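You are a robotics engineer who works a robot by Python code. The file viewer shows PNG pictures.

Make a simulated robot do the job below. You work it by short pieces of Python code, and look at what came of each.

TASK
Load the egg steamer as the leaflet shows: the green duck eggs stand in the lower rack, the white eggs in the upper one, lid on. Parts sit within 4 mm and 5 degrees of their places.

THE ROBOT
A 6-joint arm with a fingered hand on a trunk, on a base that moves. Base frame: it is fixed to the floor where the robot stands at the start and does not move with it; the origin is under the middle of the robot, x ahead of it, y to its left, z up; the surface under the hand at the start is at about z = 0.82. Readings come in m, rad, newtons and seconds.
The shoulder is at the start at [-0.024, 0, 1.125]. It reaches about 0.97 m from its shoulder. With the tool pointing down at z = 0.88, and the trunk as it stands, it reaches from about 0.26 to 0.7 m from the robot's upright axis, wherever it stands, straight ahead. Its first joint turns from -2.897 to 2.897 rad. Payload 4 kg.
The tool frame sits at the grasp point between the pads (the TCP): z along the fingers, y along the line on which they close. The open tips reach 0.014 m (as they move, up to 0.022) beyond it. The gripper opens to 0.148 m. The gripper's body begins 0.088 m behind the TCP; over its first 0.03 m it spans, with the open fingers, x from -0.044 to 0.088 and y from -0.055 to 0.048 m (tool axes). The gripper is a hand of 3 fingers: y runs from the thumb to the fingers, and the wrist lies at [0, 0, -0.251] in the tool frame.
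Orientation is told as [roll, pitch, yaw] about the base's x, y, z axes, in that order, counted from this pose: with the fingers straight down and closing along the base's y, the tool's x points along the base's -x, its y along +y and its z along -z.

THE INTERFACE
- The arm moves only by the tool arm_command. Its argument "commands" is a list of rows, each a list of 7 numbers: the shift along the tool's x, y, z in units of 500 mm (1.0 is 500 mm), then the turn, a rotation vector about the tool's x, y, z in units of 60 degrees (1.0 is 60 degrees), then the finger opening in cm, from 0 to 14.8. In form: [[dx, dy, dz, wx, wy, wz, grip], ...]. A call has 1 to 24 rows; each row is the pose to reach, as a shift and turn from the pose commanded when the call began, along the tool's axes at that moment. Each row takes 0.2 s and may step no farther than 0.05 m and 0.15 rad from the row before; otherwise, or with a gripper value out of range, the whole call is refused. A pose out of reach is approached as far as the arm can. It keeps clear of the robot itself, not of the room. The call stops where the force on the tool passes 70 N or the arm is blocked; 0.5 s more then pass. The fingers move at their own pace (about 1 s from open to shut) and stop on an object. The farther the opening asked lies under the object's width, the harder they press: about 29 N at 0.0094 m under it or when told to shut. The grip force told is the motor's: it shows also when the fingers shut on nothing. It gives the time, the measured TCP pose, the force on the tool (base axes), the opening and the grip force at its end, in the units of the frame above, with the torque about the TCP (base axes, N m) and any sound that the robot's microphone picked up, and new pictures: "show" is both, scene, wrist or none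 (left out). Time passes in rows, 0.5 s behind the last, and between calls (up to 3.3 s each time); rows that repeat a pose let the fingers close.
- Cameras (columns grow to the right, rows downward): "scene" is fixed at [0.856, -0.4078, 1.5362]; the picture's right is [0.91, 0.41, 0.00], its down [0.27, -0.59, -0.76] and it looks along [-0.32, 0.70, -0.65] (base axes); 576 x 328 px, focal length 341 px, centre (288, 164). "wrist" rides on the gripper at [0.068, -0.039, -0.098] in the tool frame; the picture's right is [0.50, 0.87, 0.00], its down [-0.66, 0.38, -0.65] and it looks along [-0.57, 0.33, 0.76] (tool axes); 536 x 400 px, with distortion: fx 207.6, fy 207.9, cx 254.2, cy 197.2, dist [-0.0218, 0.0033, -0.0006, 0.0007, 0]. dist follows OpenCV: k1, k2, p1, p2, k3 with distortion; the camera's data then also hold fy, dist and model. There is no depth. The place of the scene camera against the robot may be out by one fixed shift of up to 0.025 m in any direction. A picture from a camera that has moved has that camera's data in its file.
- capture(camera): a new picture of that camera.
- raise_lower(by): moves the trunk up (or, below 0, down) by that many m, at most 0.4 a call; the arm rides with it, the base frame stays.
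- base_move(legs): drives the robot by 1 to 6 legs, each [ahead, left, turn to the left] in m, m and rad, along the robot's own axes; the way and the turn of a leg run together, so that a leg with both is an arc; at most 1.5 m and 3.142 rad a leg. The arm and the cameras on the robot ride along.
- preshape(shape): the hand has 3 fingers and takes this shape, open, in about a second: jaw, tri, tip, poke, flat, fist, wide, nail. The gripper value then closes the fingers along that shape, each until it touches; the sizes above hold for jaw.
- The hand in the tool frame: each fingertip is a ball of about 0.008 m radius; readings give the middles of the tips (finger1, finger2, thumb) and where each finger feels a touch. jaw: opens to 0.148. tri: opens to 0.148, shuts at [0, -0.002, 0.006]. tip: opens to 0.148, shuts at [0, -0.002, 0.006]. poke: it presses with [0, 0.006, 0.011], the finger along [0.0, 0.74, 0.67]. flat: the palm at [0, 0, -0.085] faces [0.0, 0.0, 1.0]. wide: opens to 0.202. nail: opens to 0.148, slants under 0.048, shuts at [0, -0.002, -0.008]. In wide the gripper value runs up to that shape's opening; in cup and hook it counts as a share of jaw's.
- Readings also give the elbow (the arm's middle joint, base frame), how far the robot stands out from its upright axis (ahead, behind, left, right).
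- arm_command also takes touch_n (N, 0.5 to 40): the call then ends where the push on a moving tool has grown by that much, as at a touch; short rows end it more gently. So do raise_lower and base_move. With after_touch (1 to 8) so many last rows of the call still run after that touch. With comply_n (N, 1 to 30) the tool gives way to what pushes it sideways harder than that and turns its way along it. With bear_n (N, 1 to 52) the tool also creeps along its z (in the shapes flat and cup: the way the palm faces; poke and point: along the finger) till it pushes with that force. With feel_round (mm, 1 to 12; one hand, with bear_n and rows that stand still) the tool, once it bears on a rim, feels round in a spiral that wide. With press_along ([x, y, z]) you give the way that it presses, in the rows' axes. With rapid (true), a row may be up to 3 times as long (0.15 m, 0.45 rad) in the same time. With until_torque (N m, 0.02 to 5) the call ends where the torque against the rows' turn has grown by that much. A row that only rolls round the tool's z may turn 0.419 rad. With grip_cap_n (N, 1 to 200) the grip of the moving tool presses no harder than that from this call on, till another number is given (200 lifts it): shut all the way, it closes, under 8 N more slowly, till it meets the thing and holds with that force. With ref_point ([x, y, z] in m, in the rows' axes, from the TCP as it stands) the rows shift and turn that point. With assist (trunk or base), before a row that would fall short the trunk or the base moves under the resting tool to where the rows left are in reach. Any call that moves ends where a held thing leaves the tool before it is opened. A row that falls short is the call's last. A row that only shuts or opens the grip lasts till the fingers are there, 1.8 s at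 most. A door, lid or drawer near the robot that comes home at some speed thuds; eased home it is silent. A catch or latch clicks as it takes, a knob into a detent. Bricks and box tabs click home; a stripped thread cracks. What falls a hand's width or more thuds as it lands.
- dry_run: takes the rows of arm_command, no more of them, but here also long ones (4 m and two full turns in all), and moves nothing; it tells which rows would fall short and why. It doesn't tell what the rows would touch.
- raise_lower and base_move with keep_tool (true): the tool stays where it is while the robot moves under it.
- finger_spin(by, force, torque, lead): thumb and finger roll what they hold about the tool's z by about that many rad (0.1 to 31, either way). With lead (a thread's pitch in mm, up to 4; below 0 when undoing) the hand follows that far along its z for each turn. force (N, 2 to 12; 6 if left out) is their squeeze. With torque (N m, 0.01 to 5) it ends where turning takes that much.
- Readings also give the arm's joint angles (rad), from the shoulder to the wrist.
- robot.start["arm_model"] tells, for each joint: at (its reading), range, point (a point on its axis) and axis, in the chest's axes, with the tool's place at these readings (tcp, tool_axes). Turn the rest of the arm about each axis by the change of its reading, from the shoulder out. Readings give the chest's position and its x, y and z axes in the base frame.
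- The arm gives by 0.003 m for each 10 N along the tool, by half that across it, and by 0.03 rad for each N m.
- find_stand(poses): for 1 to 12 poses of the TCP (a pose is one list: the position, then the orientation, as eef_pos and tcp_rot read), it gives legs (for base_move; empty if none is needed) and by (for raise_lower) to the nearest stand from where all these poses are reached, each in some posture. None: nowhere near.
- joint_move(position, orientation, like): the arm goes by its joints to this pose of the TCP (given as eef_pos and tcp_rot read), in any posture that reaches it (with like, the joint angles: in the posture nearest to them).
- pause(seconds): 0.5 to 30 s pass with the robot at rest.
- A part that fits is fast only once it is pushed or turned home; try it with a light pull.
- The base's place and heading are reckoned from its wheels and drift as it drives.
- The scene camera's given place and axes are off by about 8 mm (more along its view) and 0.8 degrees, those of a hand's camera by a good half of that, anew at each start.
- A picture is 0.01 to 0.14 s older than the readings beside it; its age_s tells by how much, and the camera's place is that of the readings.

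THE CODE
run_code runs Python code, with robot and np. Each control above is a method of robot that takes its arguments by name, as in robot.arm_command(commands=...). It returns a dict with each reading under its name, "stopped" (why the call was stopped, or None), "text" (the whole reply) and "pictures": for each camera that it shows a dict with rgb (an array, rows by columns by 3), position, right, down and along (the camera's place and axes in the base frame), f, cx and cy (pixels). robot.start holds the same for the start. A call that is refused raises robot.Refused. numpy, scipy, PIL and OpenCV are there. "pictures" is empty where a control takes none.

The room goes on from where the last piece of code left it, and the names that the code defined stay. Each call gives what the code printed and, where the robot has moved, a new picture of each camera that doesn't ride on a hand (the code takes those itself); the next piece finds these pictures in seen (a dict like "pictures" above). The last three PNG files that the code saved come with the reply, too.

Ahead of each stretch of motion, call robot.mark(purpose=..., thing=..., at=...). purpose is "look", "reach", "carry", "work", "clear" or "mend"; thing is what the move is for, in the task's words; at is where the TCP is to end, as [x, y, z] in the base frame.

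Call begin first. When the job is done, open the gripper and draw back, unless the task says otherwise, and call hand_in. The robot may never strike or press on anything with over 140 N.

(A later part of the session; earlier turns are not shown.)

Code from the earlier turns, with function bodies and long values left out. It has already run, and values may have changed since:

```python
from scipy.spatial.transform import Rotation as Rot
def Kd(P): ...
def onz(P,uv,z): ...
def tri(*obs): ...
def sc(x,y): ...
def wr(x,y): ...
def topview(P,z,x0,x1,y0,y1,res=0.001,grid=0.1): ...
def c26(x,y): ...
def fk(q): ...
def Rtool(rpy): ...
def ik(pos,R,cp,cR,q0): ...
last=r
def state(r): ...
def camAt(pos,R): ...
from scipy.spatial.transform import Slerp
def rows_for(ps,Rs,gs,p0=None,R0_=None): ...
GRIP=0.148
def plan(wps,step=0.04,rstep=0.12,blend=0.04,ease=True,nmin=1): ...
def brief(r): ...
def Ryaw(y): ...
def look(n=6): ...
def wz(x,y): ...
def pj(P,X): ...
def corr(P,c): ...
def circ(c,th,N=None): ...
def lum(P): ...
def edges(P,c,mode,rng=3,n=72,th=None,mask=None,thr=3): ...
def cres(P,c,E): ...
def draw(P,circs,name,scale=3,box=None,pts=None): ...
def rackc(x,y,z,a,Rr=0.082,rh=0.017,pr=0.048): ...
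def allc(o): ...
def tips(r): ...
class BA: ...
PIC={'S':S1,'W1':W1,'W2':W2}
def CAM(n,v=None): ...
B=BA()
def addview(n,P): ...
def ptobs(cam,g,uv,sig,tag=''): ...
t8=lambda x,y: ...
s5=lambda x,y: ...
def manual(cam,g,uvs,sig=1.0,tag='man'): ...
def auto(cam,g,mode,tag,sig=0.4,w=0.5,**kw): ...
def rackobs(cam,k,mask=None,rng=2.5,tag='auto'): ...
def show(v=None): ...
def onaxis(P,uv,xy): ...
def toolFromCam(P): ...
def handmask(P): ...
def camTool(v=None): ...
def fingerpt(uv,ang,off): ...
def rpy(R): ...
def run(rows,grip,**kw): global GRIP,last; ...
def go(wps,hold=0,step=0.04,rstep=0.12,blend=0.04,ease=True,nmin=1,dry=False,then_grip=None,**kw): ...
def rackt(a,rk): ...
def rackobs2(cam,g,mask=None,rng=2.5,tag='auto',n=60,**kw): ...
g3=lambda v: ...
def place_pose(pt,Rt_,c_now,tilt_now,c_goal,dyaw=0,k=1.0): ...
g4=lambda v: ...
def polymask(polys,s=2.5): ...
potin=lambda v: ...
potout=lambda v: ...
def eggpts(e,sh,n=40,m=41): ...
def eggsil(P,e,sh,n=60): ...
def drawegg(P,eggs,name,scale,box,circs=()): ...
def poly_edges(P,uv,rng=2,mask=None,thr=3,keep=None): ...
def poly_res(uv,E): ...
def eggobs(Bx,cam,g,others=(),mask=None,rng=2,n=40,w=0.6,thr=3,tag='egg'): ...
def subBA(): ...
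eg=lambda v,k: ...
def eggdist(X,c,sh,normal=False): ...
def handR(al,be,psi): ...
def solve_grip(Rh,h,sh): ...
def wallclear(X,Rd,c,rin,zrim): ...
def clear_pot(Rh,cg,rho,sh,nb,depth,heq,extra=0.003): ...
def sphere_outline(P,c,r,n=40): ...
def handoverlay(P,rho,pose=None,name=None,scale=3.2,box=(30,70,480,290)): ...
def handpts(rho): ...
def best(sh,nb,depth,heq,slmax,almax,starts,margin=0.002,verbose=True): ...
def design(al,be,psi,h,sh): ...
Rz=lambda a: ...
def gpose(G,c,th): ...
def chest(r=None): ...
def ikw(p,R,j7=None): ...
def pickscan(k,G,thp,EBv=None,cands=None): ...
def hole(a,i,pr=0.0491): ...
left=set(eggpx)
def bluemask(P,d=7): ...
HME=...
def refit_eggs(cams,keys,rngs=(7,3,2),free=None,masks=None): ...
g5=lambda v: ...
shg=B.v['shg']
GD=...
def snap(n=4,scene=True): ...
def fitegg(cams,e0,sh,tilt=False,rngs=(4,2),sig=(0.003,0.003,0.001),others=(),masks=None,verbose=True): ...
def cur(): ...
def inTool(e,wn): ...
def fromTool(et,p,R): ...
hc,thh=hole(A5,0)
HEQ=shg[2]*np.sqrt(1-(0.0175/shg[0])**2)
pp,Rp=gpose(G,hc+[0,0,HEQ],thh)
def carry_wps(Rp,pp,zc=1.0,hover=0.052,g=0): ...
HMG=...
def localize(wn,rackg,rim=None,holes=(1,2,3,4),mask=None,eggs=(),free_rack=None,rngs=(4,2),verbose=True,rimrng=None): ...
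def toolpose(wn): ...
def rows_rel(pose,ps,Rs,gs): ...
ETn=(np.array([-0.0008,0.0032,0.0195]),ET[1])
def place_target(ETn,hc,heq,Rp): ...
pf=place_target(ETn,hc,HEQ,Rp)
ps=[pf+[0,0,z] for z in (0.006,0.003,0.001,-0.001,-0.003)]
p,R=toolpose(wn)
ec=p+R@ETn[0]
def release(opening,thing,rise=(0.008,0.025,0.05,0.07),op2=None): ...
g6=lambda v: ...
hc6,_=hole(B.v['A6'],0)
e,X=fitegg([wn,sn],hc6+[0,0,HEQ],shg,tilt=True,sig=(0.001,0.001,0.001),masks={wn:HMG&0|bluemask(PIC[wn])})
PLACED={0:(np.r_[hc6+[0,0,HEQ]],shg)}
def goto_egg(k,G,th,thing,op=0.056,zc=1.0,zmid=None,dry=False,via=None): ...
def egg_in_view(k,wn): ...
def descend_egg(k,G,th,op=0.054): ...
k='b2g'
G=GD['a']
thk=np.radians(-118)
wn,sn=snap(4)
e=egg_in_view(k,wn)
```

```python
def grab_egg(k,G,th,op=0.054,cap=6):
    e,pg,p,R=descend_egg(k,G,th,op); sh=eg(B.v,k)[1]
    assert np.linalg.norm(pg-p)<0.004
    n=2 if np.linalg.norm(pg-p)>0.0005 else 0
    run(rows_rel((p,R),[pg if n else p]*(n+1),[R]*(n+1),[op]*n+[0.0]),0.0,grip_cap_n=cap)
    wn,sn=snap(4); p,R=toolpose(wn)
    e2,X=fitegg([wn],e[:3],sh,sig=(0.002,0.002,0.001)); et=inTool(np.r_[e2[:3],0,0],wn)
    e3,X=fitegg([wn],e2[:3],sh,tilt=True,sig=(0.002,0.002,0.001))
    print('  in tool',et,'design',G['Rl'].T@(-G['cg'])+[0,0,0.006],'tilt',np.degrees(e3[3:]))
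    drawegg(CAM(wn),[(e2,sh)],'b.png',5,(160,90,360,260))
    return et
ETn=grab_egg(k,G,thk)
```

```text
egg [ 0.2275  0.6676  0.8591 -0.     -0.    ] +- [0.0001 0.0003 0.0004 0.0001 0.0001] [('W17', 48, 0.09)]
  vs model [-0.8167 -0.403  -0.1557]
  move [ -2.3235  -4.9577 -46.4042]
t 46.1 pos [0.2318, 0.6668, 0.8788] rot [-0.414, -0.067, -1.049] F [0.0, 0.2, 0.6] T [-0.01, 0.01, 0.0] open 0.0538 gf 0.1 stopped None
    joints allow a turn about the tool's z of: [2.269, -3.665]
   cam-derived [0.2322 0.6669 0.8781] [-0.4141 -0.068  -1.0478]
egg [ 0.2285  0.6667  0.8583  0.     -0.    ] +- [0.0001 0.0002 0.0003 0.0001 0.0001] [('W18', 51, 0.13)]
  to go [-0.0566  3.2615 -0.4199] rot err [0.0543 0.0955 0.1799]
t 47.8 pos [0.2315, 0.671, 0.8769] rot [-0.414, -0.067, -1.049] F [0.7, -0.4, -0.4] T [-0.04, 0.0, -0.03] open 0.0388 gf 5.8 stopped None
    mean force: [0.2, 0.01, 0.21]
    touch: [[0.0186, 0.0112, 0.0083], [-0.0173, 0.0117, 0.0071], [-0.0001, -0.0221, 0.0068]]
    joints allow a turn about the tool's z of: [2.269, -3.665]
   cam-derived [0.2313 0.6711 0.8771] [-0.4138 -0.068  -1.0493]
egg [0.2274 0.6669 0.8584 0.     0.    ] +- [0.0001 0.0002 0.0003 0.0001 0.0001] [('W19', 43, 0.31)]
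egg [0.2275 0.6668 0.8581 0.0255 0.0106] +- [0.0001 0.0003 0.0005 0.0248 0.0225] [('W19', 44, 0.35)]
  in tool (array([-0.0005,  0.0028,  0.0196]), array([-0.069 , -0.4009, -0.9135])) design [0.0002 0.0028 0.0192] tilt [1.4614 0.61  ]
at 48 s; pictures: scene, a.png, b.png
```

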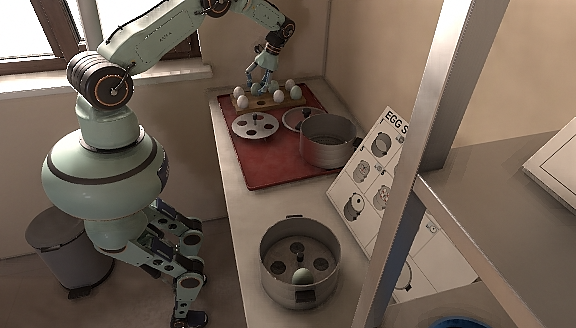

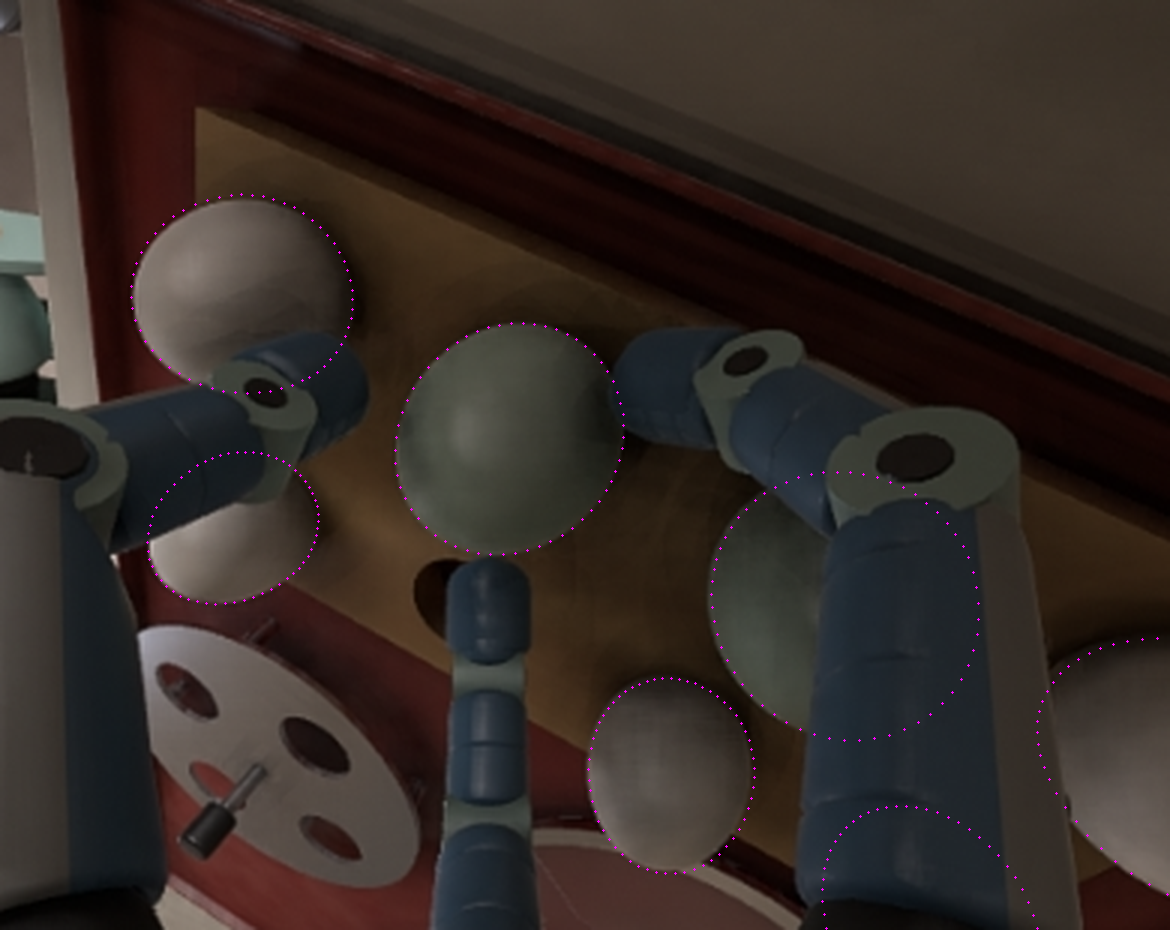

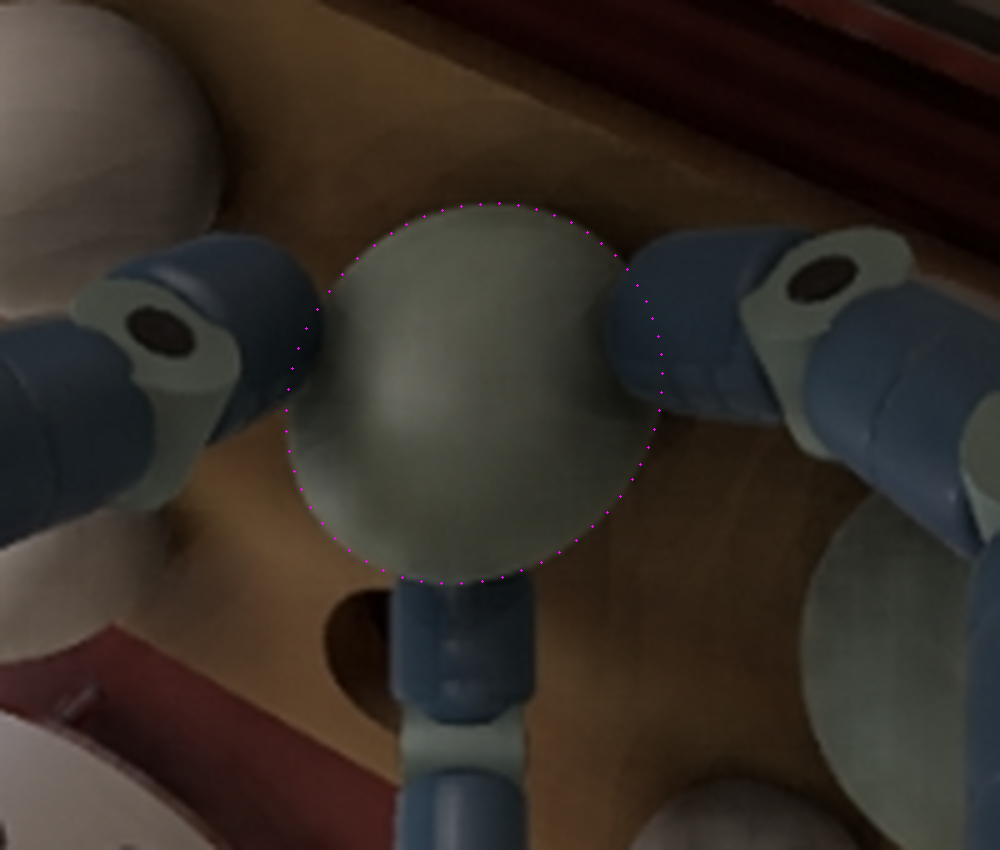

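```python
def plan(wps,step=0.04,rstep=0.12,blend=0.04,ease=True,nmin=1,start=None):
    p0,Rc=start or cur(); P=[p0]+[np.array(w[0],float) for w in wps]; Rs=[Rc]+[w[1] for w in wps]; G_=[GRIP]+[w[2] for w in wps]
    L=[max(np.linalg.norm(P[i+1]-P[i])/step,Rot.from_matrix(Rs[i].T@Rs[i+1]).magnitude()/rstep,1e-3) for i in range(len(wps))]
    T=np.r_[0,np.cumsum(L)]; tt=np.linspace(0,T[-1],1200)
    Pp=np.stack([np.interp(tt,T,np.array(P)[:,k]) for k in range(3)],1)
    for i in range(1,len(wps)):
        da=np.linalg.norm(P[i]-P[i-1]); db=np.linalg.norm(P[i+1]-P[i])
        if min(da,db)<1e-4 or blend<=0: continue
        fa=min(blend/da,0.5); fb=min(blend/db,0.5); ta=T[i]-fa*L[i-1]; tb=T[i]+fb*L[i]
        A_=P[i]+(P[i-1]-P[i])*fa; B_=P[i]+(P[i+1]-P[i])*fb
        m=(tt>=ta)&(tt<=tb); s=((tt[m]-ta)/(tb-ta))[:,None]
        Pp[m]=(1-s)**2*A_+2*s*(1-s)*P[i]+s*s*B_
    Rr=Slerp(T,Rot.from_matrix(np.array(Rs)))(tt); Gg=np.interp(tt,T,G_)
    ds=np.maximum(np.linalg.norm(np.diff(Pp,axis=0),axis=1)/step,(Rr[:-1].inv()*Rr[1:]).magnitude()/rstep)+1e-9; Sg=np.r_[0,np.cumsum(ds)]
    tot=Sg[-1]
    if ease and tot>4: w=[0.45,0.8]+[1]*int(np.ceil(tot-2.5))+[0.7,0.4,0.15]
    elif ease and tot>1.5: w=[0.55]+[1]*int(np.ceil(tot-1))+[0.45]
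    else: w=[1]*max(int(np.ceil(tot)),nmin)
    s=np.interp(np.cumsum(w)/np.sum(w)*tot,Sg,tt); s[-1]=T[-1]
    ps=np.stack([np.interp(s,tt,Pp[:,k]) for k in range(3)],1)
    return ps,Slerp(T,Rot.from_matrix(np.array(Rs)))(np.clip(s,0,T[-1])).as_matrix(),np.interp(s,T,G_)
INT=[None]
def go(wps,hold=0,step=0.04,rstep=0.12,blend=0.04,ease=True,nmin=1,dry=False,then_grip=None,start=None,**kw):
    st=start or cur(); ps,Rs,gs=plan(wps,step,rstep,blend,ease,nmin,st)
    rows=rows_for(ps,Rs,gs,*st); rows+= [rows[-1]]*hold; g=wps[-1][2]
    if then_grip is not None: rows.append(rows[-1][:6]+[then_grip*100]); g=then_grip
    if dry:
        t_=robot.dry_run(commands=rows[-24:] if len(rows)>24 else rows)['text']; print(len(rows),t_.split('\nfingertips')[0]); return len(rows)<=24 and 'every row is in reach' in t_
    INT[0]=np.array(wps[-1][0],float)
    return run(rows,g,**kw)
RK={'g':lambda v:rackt(v['A6'],v['rk']),'key':'A6','rim':potin,'c':lambda:B.v['pot'],'rin':0.0861}
def carry_egg(k,G,i,ETn,thing,zc=1.0,via=None,hover=0.052):
    sh=eg(B.v,k)[1]; heq=sh[2]*np.sqrt(1-(0.0175/sh[0])**2); hc,thh=hole(B.v[RK['key']],i); Rp=Rz(thh)@G['Rl']
    pf=place_target(ETn,hc,heq,Rp); wps=carry_wps(Rp,pf,zc,hover)
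    if via: wps=via(wps)
    print('q place',ikw(pf,Rp)[0].round(2))
    assert go(wps,step=0.0485,rstep=0.145,blend=0.04,dry=True)
    robot.mark(purpose='carry',thing=thing,at=[float(x) for x in pf])
    go(wps,step=0.0485,rstep=0.145,blend=0.04); left.discard(k)
    return dict(sh=sh,heq=heq,hc=hc,Rp=Rp,pf=pf,ET=ETn,i=i)
def look_pot(J,n=5,pics=True,rimuse=False):
    wn,sn=snap(n); p,R=toolpose(wn); ec=p+R@J['ET'][0]
    occ=[j%4+1 for j in PLACED]; hs=[h for h in (1,2,3,4) if h not in occ]
    X=localize(wn,RK['g'],RK['rim'] if rimuse else None,holes=hs,eggs=list(PLACED.values()))
    p,R=toolpose(wn); ec=p+R@J['ET'][0]
    e,_=fitegg([wn],ec,J['sh'],sig=(0.001,0.001,0.001),verbose=False)
    print('  egg-hole',(ec-J['hc']-[0,0,J['heq']])*1000,'slip',(e[:3]-ec)*1000,'axis',R@J['ET'][1])
    if pics:
        drawegg(CAM(wn),[(ec,J['sh'])]+list(PLACED.values()),'a.png',2.5,None,circs=RK['g'](B.v)+[RK['rim'](B.v)])
        drawegg(CAM(sn),[(ec,J['sh'])]+list(PLACED.values()),'b.png',7,(245,170,365,320))
    return wn,sn,p,R
J=carry_egg(k,G,-1,ETn,'green duck egg')
wn,sn,p,R=look_pot(J); print('vs intended',(p-INT[0])*1000)
```

```text
q place [ 0.82  1.04  0.    0.95 -0.03  1.46 -0.14]
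22 every row is in reach
t 52.6 pos [0.6628, -0.023, 0.9382] rot [-0.415, -0.073, -1.607] F [-0.1, 0.0, -1.2] T [-0.01, -0.02, 0.01] open 0.0393 gf 5.8 stopped None
    touch: [[0.0202, 0.0106, 0.0085], [-0.0184, 0.0104, 0.0072], [-0.0006, -0.0215, 0.0066]]
    joints allow a turn about the tool's z of: [3.142, -2.793]
   cam-derived [ 0.6631 -0.0236  0.9373] [-0.4148 -0.0725 -1.606 ]
d [-0.0002 -0.     -0.0005 -0.0001  0.0003  0.0002] [(21, 0.32), (30, 0.15), (12, 0.1)] 
  egg-hole [-2.1884 -2.2997 52.1183] slip [ 0.1742  0.5563 -0.0983] axis [0.0008 0.0028 1.    ]
vs intended [-2.1678 -2.2768  0.1104]
at 53 s; pictures: scene, a.png, b.png
```

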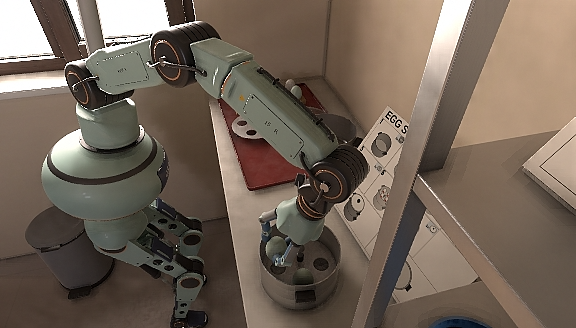

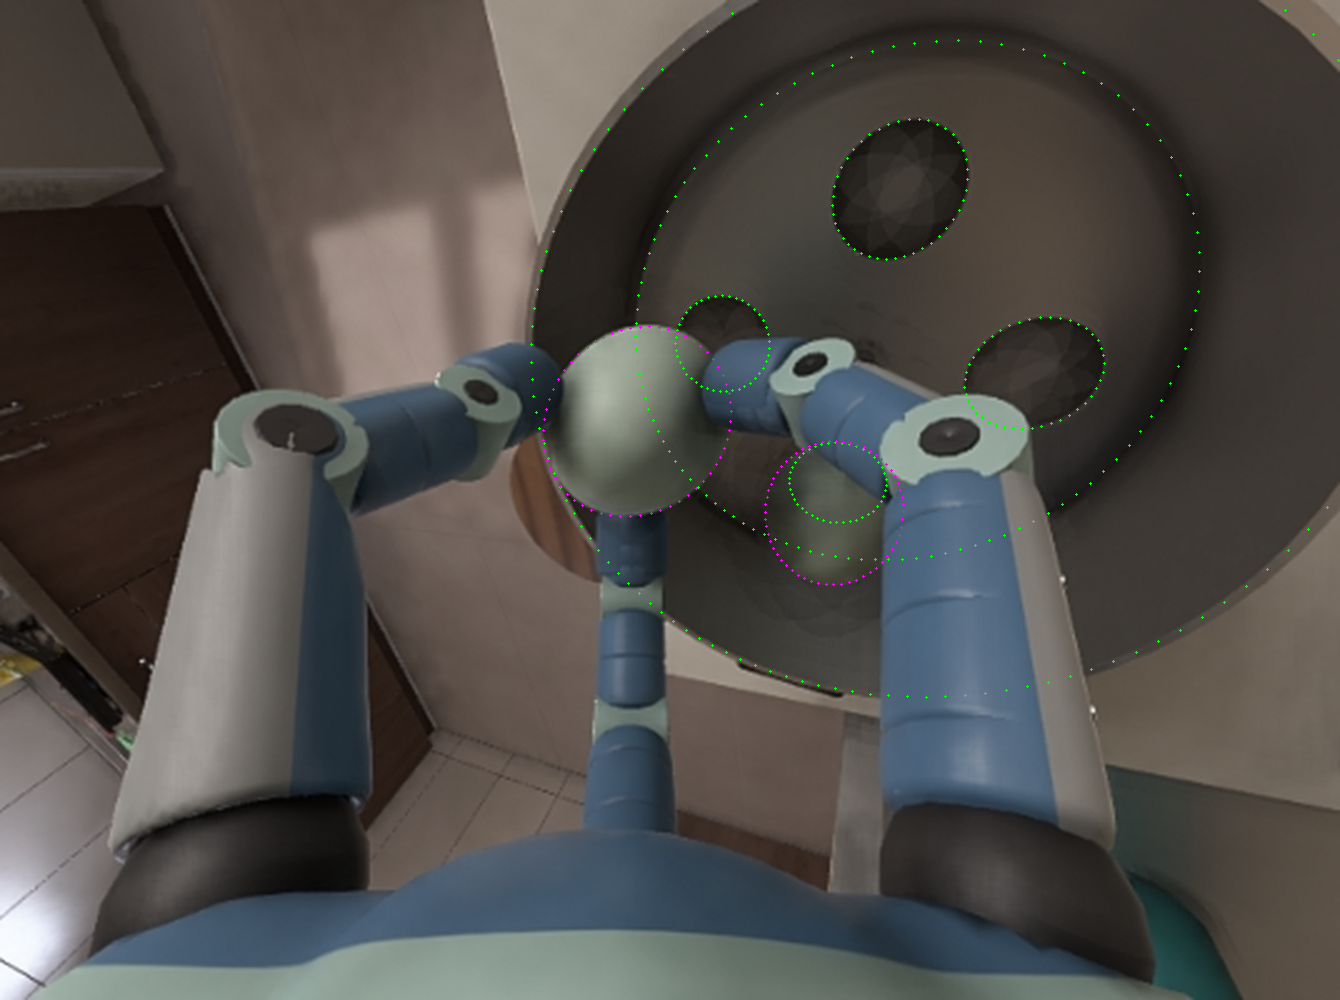

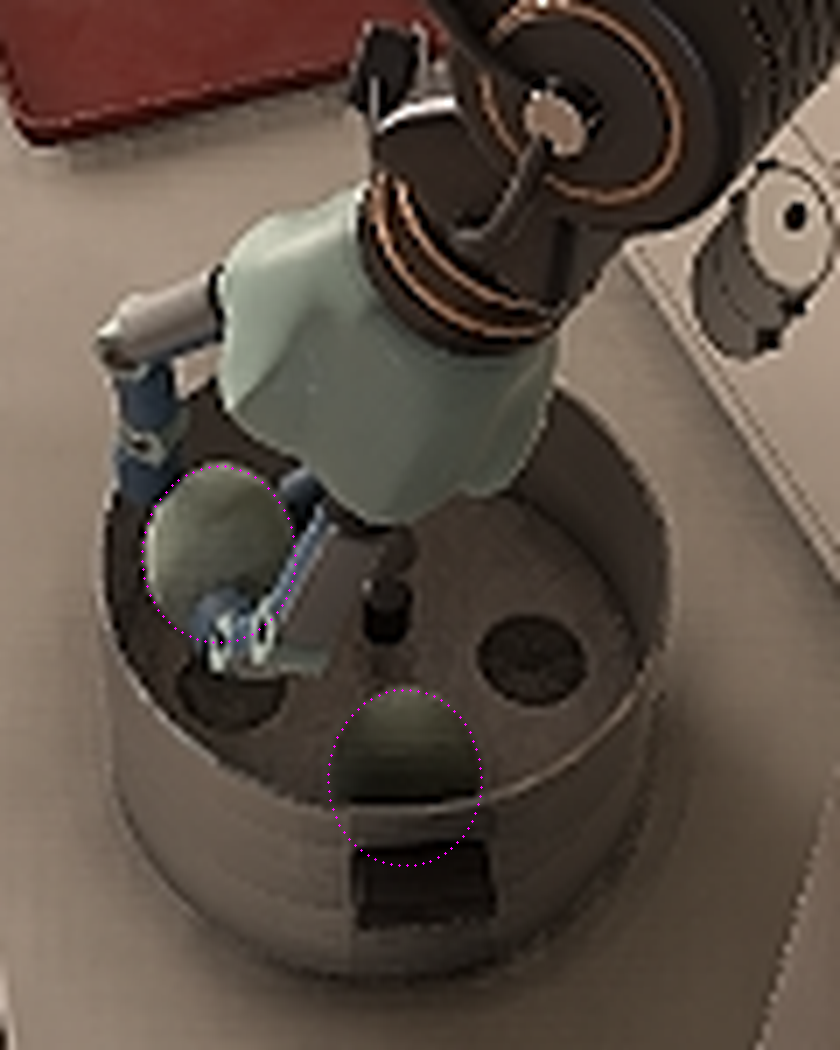

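```python
def lower1(J,p,R,w=0.25,zs=(0.045,0.032,0.018,0.009)):
    pe=p+w*(INT[0]-p); ps=[J['pf']+[0,0,z] for z in zs]
    run(rows_rel((pe,R),ps,[J['Rp']]*len(ps),[0]*len(ps)),0)
def seat(J,p,R):
    ps=[J['pf']+[0,0,z] for z in (0.005,0.0025,0.0005,-0.0015,-0.0035)]
    run(rows_rel((p,R),ps,[J['Rp']]*5,[0]*5),0,touch_n=2)
lower1(J,p,R)
wn,sn,p,R=look_pot(J,pics=False)
err=p-J['pf']
if np.linalg.norm(err[:2])<0.003:
    seat(J,p,R); wn,sn,p,R=look_pot(J)
```

```text
t 53.9 pos [0.6653, -0.0223, 0.8952] rot [-0.417, -0.073, -1.607] F [-0.1, 0.0, -1.3] T [0.01, -0.03, -0.02] open 0.0393 gf 5.7 stopped None
    touch: [[0.02, 0.0107, 0.0074], [-0.0183, 0.0103, 0.0068], [0.0, -0.0203, 0.0053]]
    joints allow a turn about the tool's z of: [3.142, -2.793]
   cam-derived [ 0.6647 -0.0229  0.8948] [-0.4167 -0.0728 -1.607 ]
d [ 0.0012  0.0002 -0.0005 -0.0007  0.0015  0.0001] [(19, 0.57), (30, 0.13), (3, 0.09)] 
  egg-hole [ 0.0324 -1.0423  9.8035] slip [ 0.17    0.3783 -0.4286] axis [0.0017 0.0032 1.    ]
t 55.2 pos [0.6648, -0.0198, 0.8879] rot [-0.407, -0.069, -1.607] F [0.2, 0.0, -1.1] T [-0.01, 0.01, 0.0] open 0.0398 gf 5.7 stopped stopped in row 4: the force on the tool changed by as much as was asked; the commanded pose now lies on the row's line, as far along as the tool got
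    touch: [[0.0202, 0.0114, 0.008], [-0.018, 0.011, 0.0068], [0.0004, -0.0212, 0.0062]]
    joints allow a turn about the tool's z of: [3.142, -2.793]
    stopped in row 4: the force on the tool changed by as much as was asked; the commanded pose now lies on the row's line, as far along as the tool got
   cam-derived [ 0.6655 -0.0205  0.8875] [-0.4067 -0.0689 -1.6066]
d [-0.001  -0.0006  0.0003 -0.0008  0.0006 -0.0014] [(18, 0.67), (30, 0.17)] 
  egg-hole [-0.1066  0.1526  2.2996] slip [-0.0663  0.1439 -0.5211] axis [-0.0069  0.0003  1.    ]
at 55 s; pictures: scene, a.png, b.png
```

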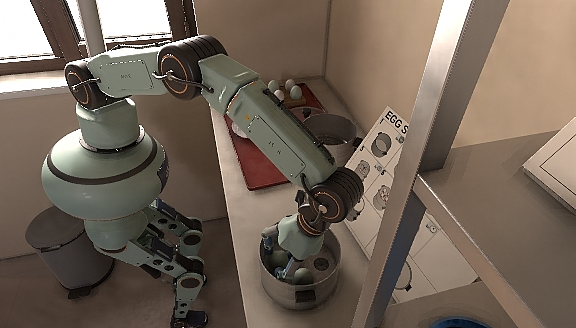

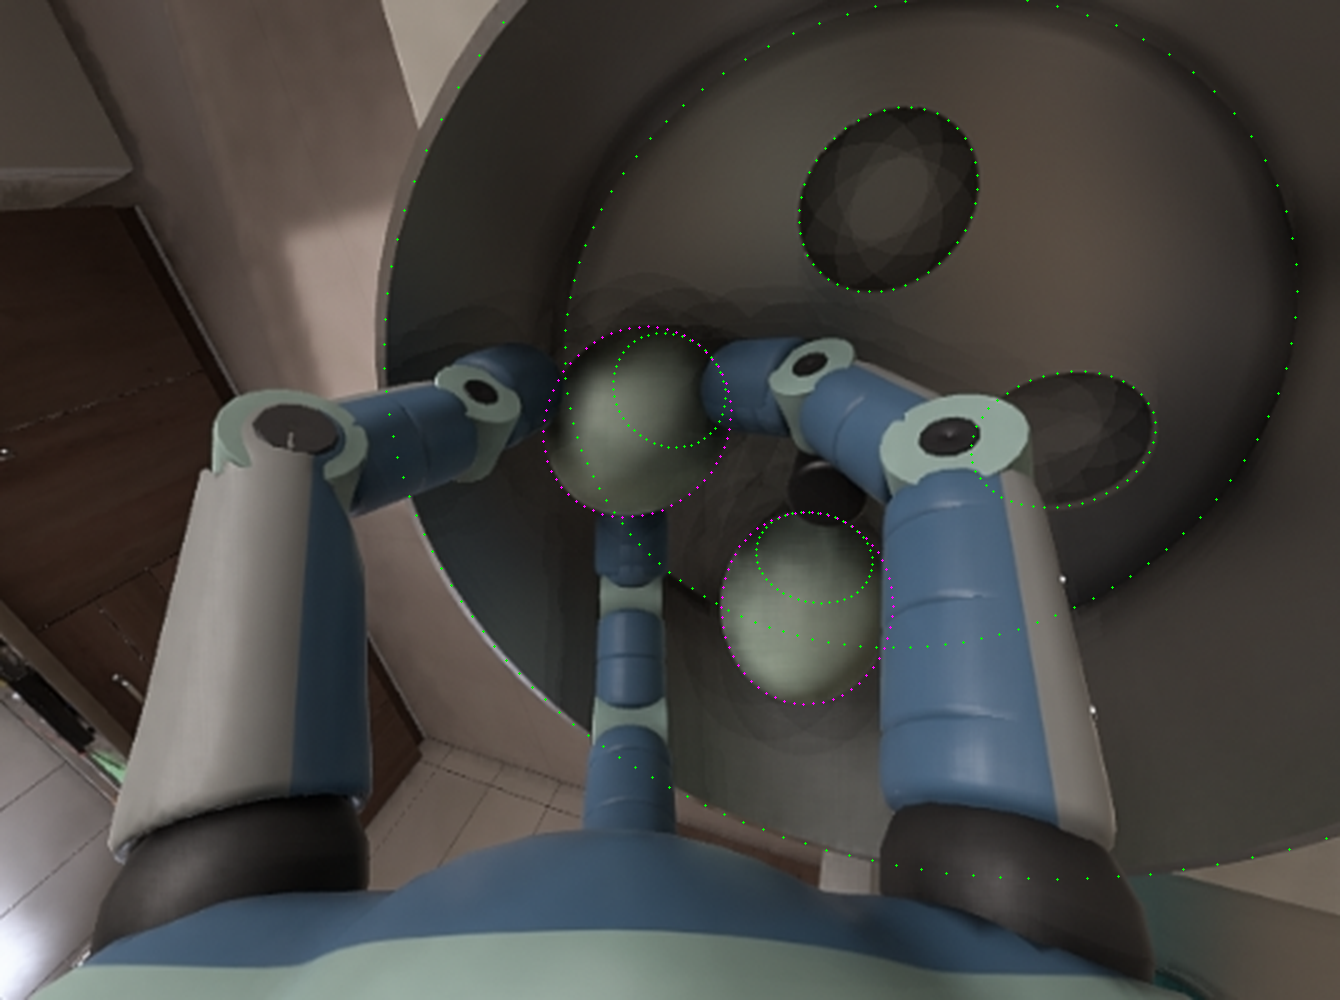

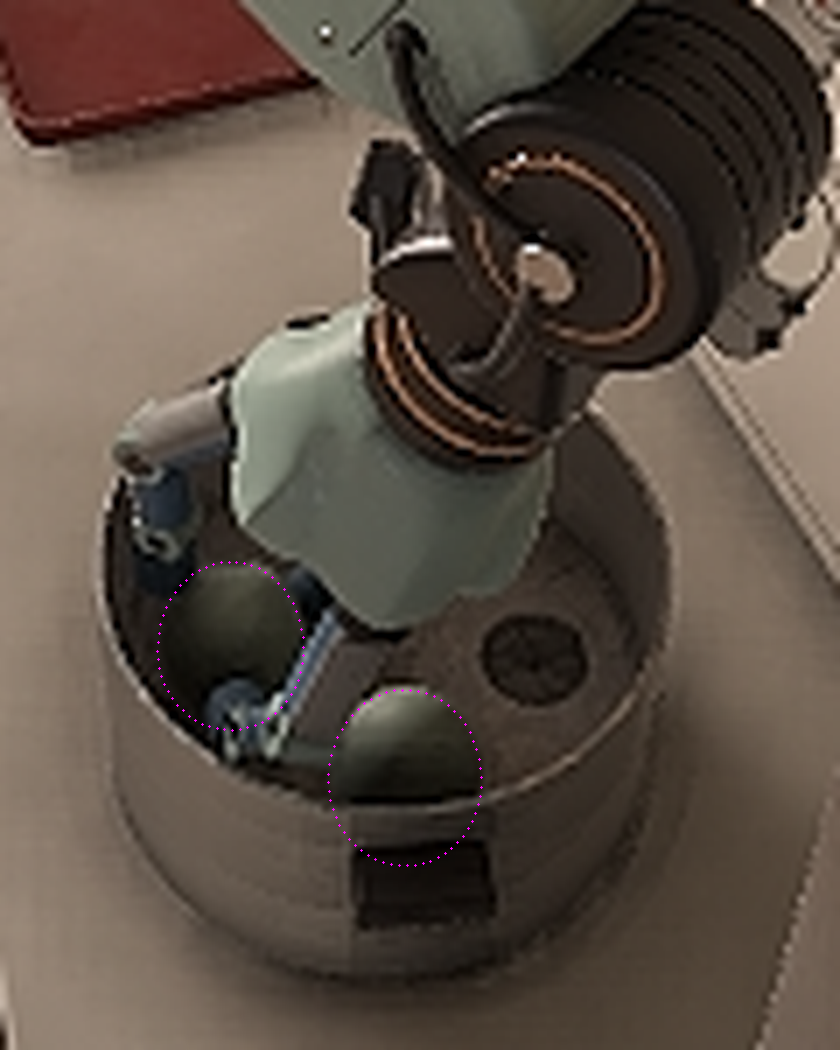

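```python
def release(opening,thing,rise=(0.008,0.025,0.05,0.07),op2=None,push=0.0):
    p,R=cur(); robot.mark(purpose='clear',thing=thing,at=[float(p[0]),float(p[1]),float(p[2]+rise[-1])])
    q=p-[0,0,push]
    ps=[q]+[q+[0,0,z] for z in rise]; gs=[opening]*len(ps)
    if op2: gs[-1]=op2
    if push>0: ps=[q,q]+ps; gs=[0,0]+gs
    return run(rows_for(ps,[R]*len(ps),gs,p,R),gs[-1])
def after_place(J,rimuse=True):
    i=J['i']; PLACED[i]=(J['hc']+[0,0,J['heq']],J['sh']); key=RK['key']
    wn,sn=snap(6); occ=[j%4+1 for j in PLACED]; hs=[h for h in (1,2,3,4) if h not in occ]
    X=localize(wn,RK['g'],RK['rim'],holes=hs,free_rack=key if hs else None,eggs=list(PLACED.values()))
    if hs: B.v[key]=X.v[key]
    print('  rack off centre',(B.v[key][:2]-RK['c']()[:2])*1000)
    out=[]
    for j in list(PLACED):
        hc_,_=hole(B.v[key],j); sh=PLACED[j][1]; PLACED[j]=(hc_+[0,0,J['heq']],sh)
    for j in PLACED:
        try:
            e,X=fitegg([wn,sn],PLACED[j][0],PLACED[j][1],tilt=True,sig=(0.001,0.001,0.001),masks={wn:bluemask(PIC[wn],9)|(HMG&(np.arange(400)[:,None]>150)&(np.abs(np.arange(536)-254)>40)[None,:]).astype(np.uint8)},verbose=False,others=[PLACED[m] for m in PLACED if m!=j])
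            print('  egg',j,'off',((e[:3]-PLACED[j][0])*1000).round(1),'tilt',np.degrees(e[3:]).round(1),'+-',np.degrees(X.sd['e'][3:]).round(1))
        except Exception as ex: print(ex)
    drawegg(CAM(wn),list(PLACED.values()),'a.png',4,(150,0,500,290),circs=RK['g'](B.v)[:1]+[RK['rim'](B.v)])
    drawegg(CAM(sn),list(PLACED.values()),'b.png',7,(245,170,365,320))
    return wn,sn
release(0.046,'green duck egg',op2=0.05,push=0.001)
wn,sn=after_place(J)
G=GD['a']; _=pickscan('f4g',G,0,cands=np.radians(np.arange(-230,-175,7.5)))
```

```text
t 57.5 pos [0.6643, -0.0212, 0.9563] rot [-0.405, -0.069, -1.607] F [-1.0, -1.1, -0.2] T [-0.04, 0.0, 0.01] open 0.0486 gf 0.2 stopped None
    joints allow a turn about the tool's z of: [3.142, -2.793]
   cam-derived [ 0.6645 -0.0219  0.9562] [-0.4067 -0.069  -1.6066]
d [ 0.0008 -0.0005 -0.0008  0.0002  0.0012  0.0001] [(20, 0.24), (30, 0.12), (46, 0.88)] [ 0.7028  0.0024  0.8479 -1.0502  0.0002  0.0029]
  rack off centre [1.9375 1.7935]
  egg 0 off [-0.2  0.6  0.5] tilt [1.1 1.7] +- [3.5 2.6]
  egg -1 off [0.4 0.1 0.9] tilt [-1.  -0.5] +- [2.  2.3]
    th -230 clear -3.6 wall 0.15 q [-0.37  0.78  0.    1.46 -2.62 -0.56 -1.1 ] err 0.0 elbow hi 1.42
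    th -222 clear -1.8 wall 0.148 q [-0.36  0.8   0.    1.41 -2.62 -0.65 -1.23] err 0.0 elbow hi 1.36
    th -215 clear 2.1 wall 0.146 q [-0.35  0.83  0.    1.34 -2.63 -0.73 -1.34] err 0.0 elbow hi 1.3
    th -208 clear 6.7 wall 0.145 q [-0.34  0.86  0.    1.27 -2.64 -0.82 -1.45] err 0.0 elbow hi 1.23
    th -200 clear 11.5 wall 0.145 q [-0.34  0.9   0.    1.2  -2.67 -0.91 -1.54] err 0.0 elbow hi 1.15
    th -192 clear 13.0 wall 0.145 q [-0.33  0.94  0.    1.11 -2.69 -1.01 -1.63] err 0.0 elbow hi 1.06
    th -185 clear 13.3 wall 0.145 q [-0.34  0.98  0.    1.02 -2.72 -1.1  -1.72] err 0.0 elbow hi 0.96
    th -178 clear 14.4 wall 0.146 q [-0.34  1.03  0.    0.91 -2.75 -1.2  -1.8 ] err 0.0 elbow hi 0.85
at 57 s; pictures: scene, a.png, b.png
```

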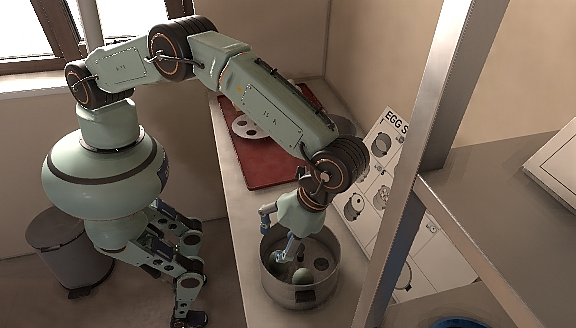

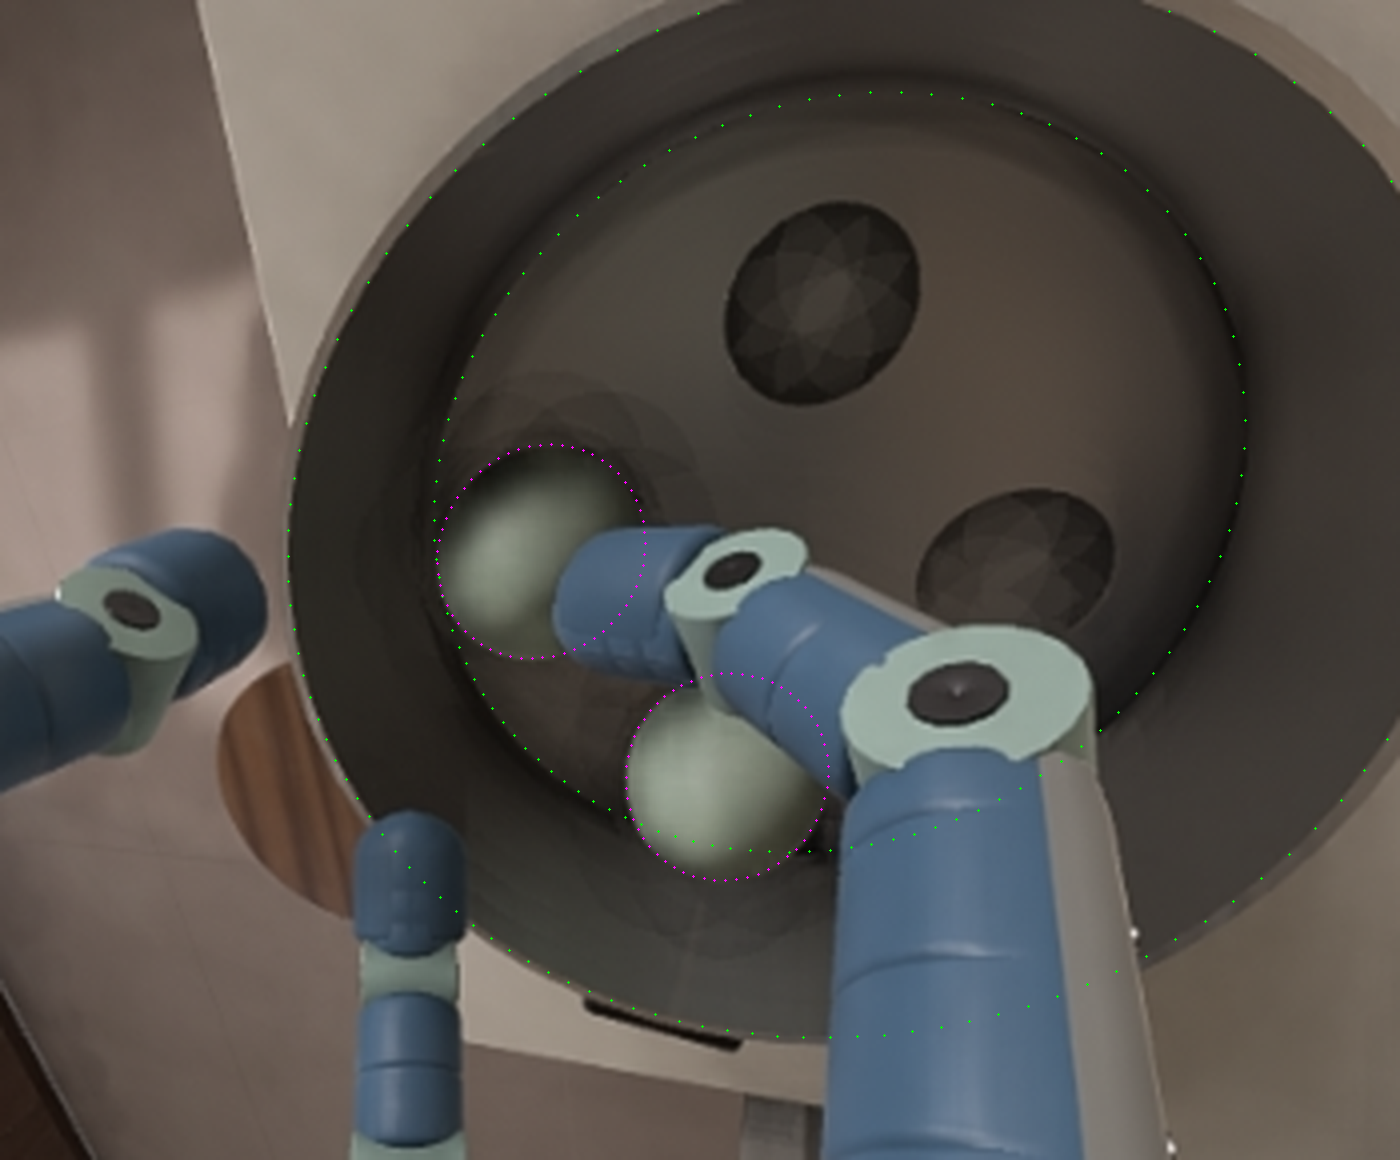

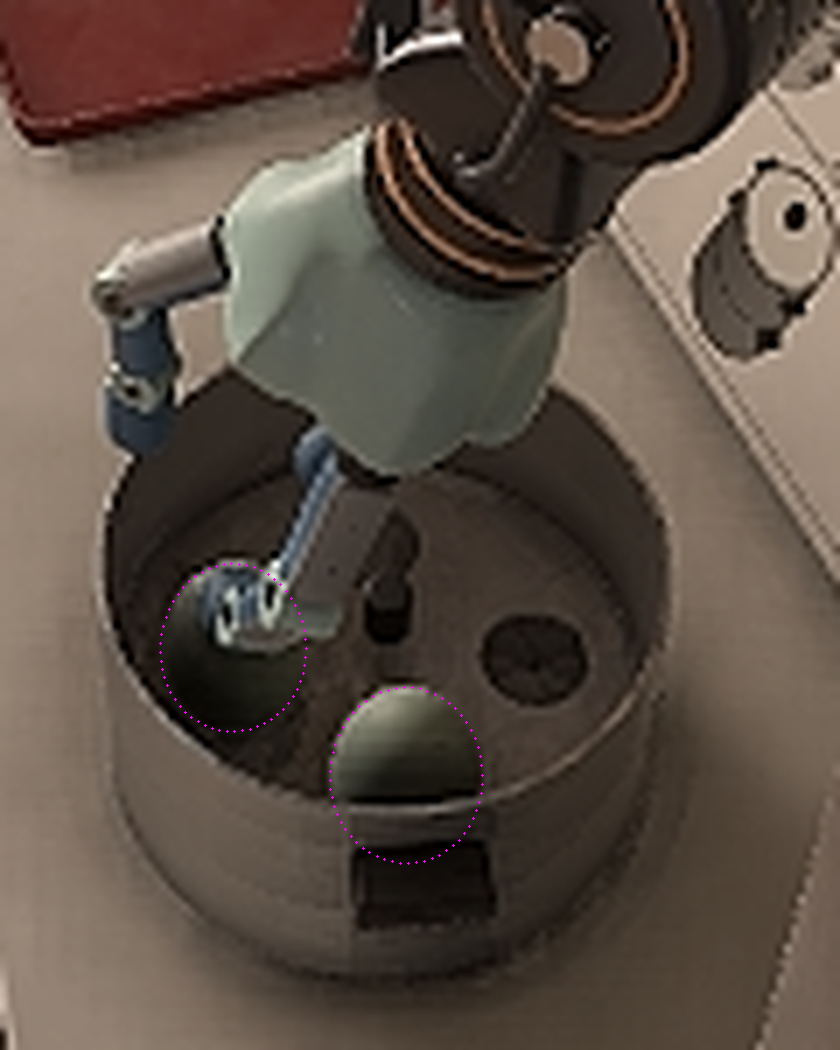

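```python
def ikw(p,R,j7=None):
    cp,cR=chest(); az=np.arctan2(p[1]-cp[1],p[0]-cp[0])-0.636; best_=None
    for j in ([j7] if j7 is not None else [0,-2,2]):
        q,e=ik(p,R,cp,cR,[-az,0.7,0,1.2,0,1.1,j]); 
        if q[5]<0:
            q2=q.copy(); q2[4]=(q[4]+2*np.pi)%(2*np.pi)-np.pi; q2[5]=-q[5]; q2[6]=(q[6]+2*np.pi)%(2*np.pi)-np.pi; q,e=ik(p,R,cp,cR,q2)
        if best_ is None or e<best_[1]-1e-5: best_=(q,e)
    return best_
def goto_egg(k,G,th,thing,op=0.056,zc=1.0,dry=False,via=None):
    pg,Rg=gpose(G,eg(B.v,k)[0],th)
    p,R=cur(); sl=Slerp([0,1],Rot.from_matrix([R,Rg])); d=np.array([pg[0]-p[0],pg[1]-p[1],0]); d/=np.linalg.norm(d)
    wps=[(np.array([p[0],p[1],max(zc,p[2]+0.01)])+d*0.07,sl(0.1).as_matrix(),op)]+(via(sl) if via else [])+[(np.array([pg[0],pg[1],0.98])-d*0.04,Rg,op),(pg+[0,0,0.047],Rg,op)]
    print('turn',np.degrees(Rot.from_matrix(Rg@R.T).as_rotvec()),ikw(pg,Rg)[0].round(2))
    assert go(wps,step=0.0485,rstep=0.145,blend=0.05,dry=True)
    if dry: return
    robot.mark(purpose='reach',thing=thing,at=[float(x) for x in pg])
    go(wps,step=0.0485,rstep=0.145,blend=0.05); print(last['joint angles'])
def descend_egg(k,G,th,op=0.054,w=0.3):
    wn,sn=snap(4,False); e=egg_in_view(k,wn); pg,Rg=gpose(G,e[:3],th); p,R=toolpose(wn)
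    assert np.linalg.norm(e[:3]-eg(B.v,k)[0])<0.004
    print('  move',(pg-p)*1000,'vs intended',(p-INT[0])*1000); pe=p+w*(INT[0]-p)
    ps=[pg+[0,0,z] for z in (0.036,0.02,0.007,0.0015,0)]
    run(rows_rel((pe,R),ps,[Rg]*5,[op]*5),op)
    wn,sn=snap(4,False); e0,sh=eg(B.v,k)
    e,X=fitegg([wn],e[:3],sh,sig=(0.003,0.003,0.001)); p,R=toolpose(wn); pg,_=gpose(G,e[:3],th); print('  to go',(pg-p)*1000,'rot err',np.degrees(Rot.from_matrix(R@Rg.T).as_rotvec()))
    drawegg(CAM(wn),[(e,sh)]+[eg(B.v,j) for j in left if j!=k],'a.png',3,(90,20,480,330))
    return e,pg,p,R
k='f4g'; thk=np.radians(-192)
goto_egg(k,G,thk,'green duck egg')
ETn=grab_egg(k,G,thk)
```

```text
turn [  0.0593   0.3893 -42.1229] [-0.34  0.95  0.    1.1   0.45  1.01  1.51]
20 every row is in reach
t 61.9 pos [0.3875, 0.7104, 0.926] rot [-0.414, -0.073, -2.341] F [0.8, 0.9, -0.1] T [-0.01, 0.01, 0.0] open 0.0546 gf 0.1 stopped None
    joints allow a turn about the tool's z of: [1.396, -4.538]
   cam-derived [0.3878 0.7104 0.9261] [-0.4134 -0.0729 -2.3413]
[-0.34, 0.88, 0.0, 1.087, 0.428, 1.086, 1.55]
egg [ 0.382   0.712   0.8589 -0.     -0.    ] +- [0.0002 0.0002 0.0005 0.0001 0.0001] [('W24', 46, 0.13)]
  vs model [-1.0063 -0.8393 -0.3534]
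  move [ -1.594   -1.2933 -48.5912] vs intended [0.5877 0.4539 1.2378]
t 63.2 pos [0.3862, 0.7108, 0.8774] rot [-0.417, -0.071, -2.34] F [0.5, -0.5, 0.8] T [-0.01, -0.01, 0.0] open 0.0529 gf 0.0 stopped None
    joints allow a turn about the tool's z of: [1.396, -4.363]
   cam-derived [0.3865 0.7098 0.8774] [-0.416  -0.0719 -2.3404]
egg [ 0.3818  0.7115  0.8583  0.     -0.    ] +- [0.0002 0.0001 0.0003 0.0001 0.0001] [('W25', 55, 0.24)]
  to go [-0.5901 -0.1602 -0.5397] rot err [-0.0178  0.1594  0.0225]
t 64.9 pos [0.3858, 0.7106, 0.8775] rot [-0.417, -0.069, -2.342] F [0.1, 1.9, 0.9] T [0.01, -0.03, 0.0] open 0.0388 gf 5.1 stopped None
    mean force: [0.29, 0.45, 0.8]
    touch: [[0.0196, 0.0102, 0.0086], [-0.0177, 0.0113, 0.0083], [0.0006, -0.0226, 0.0073]]
    joints allow a turn about the tool's z of: [1.396, -4.363]
   cam-derived [0.3861 0.7096 0.8776] [-0.4161 -0.0702 -2.3418]
egg [ 0.3816  0.7112  0.8591  0.     -0.    ] +- [0.0002 0.0001 0.0003 0.0001 0.0001] [('W26', 41, 0.22)]
egg [ 0.3815  0.7112  0.8587  0.0227 -0.0218] +- [0.0003 0.0002 0.0005 0.0234 0.0264] [('W26', 40, 0.27)]
  in tool (array([-0.0002,  0.0027,  0.0192]), array([-0.0714, -0.4023, -0.9127])) design [0.0002 0.0028 0.0192] tilt [ 1.3016 -1.2495]
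at 65 s; pictures: scene, a.png, b.png
```

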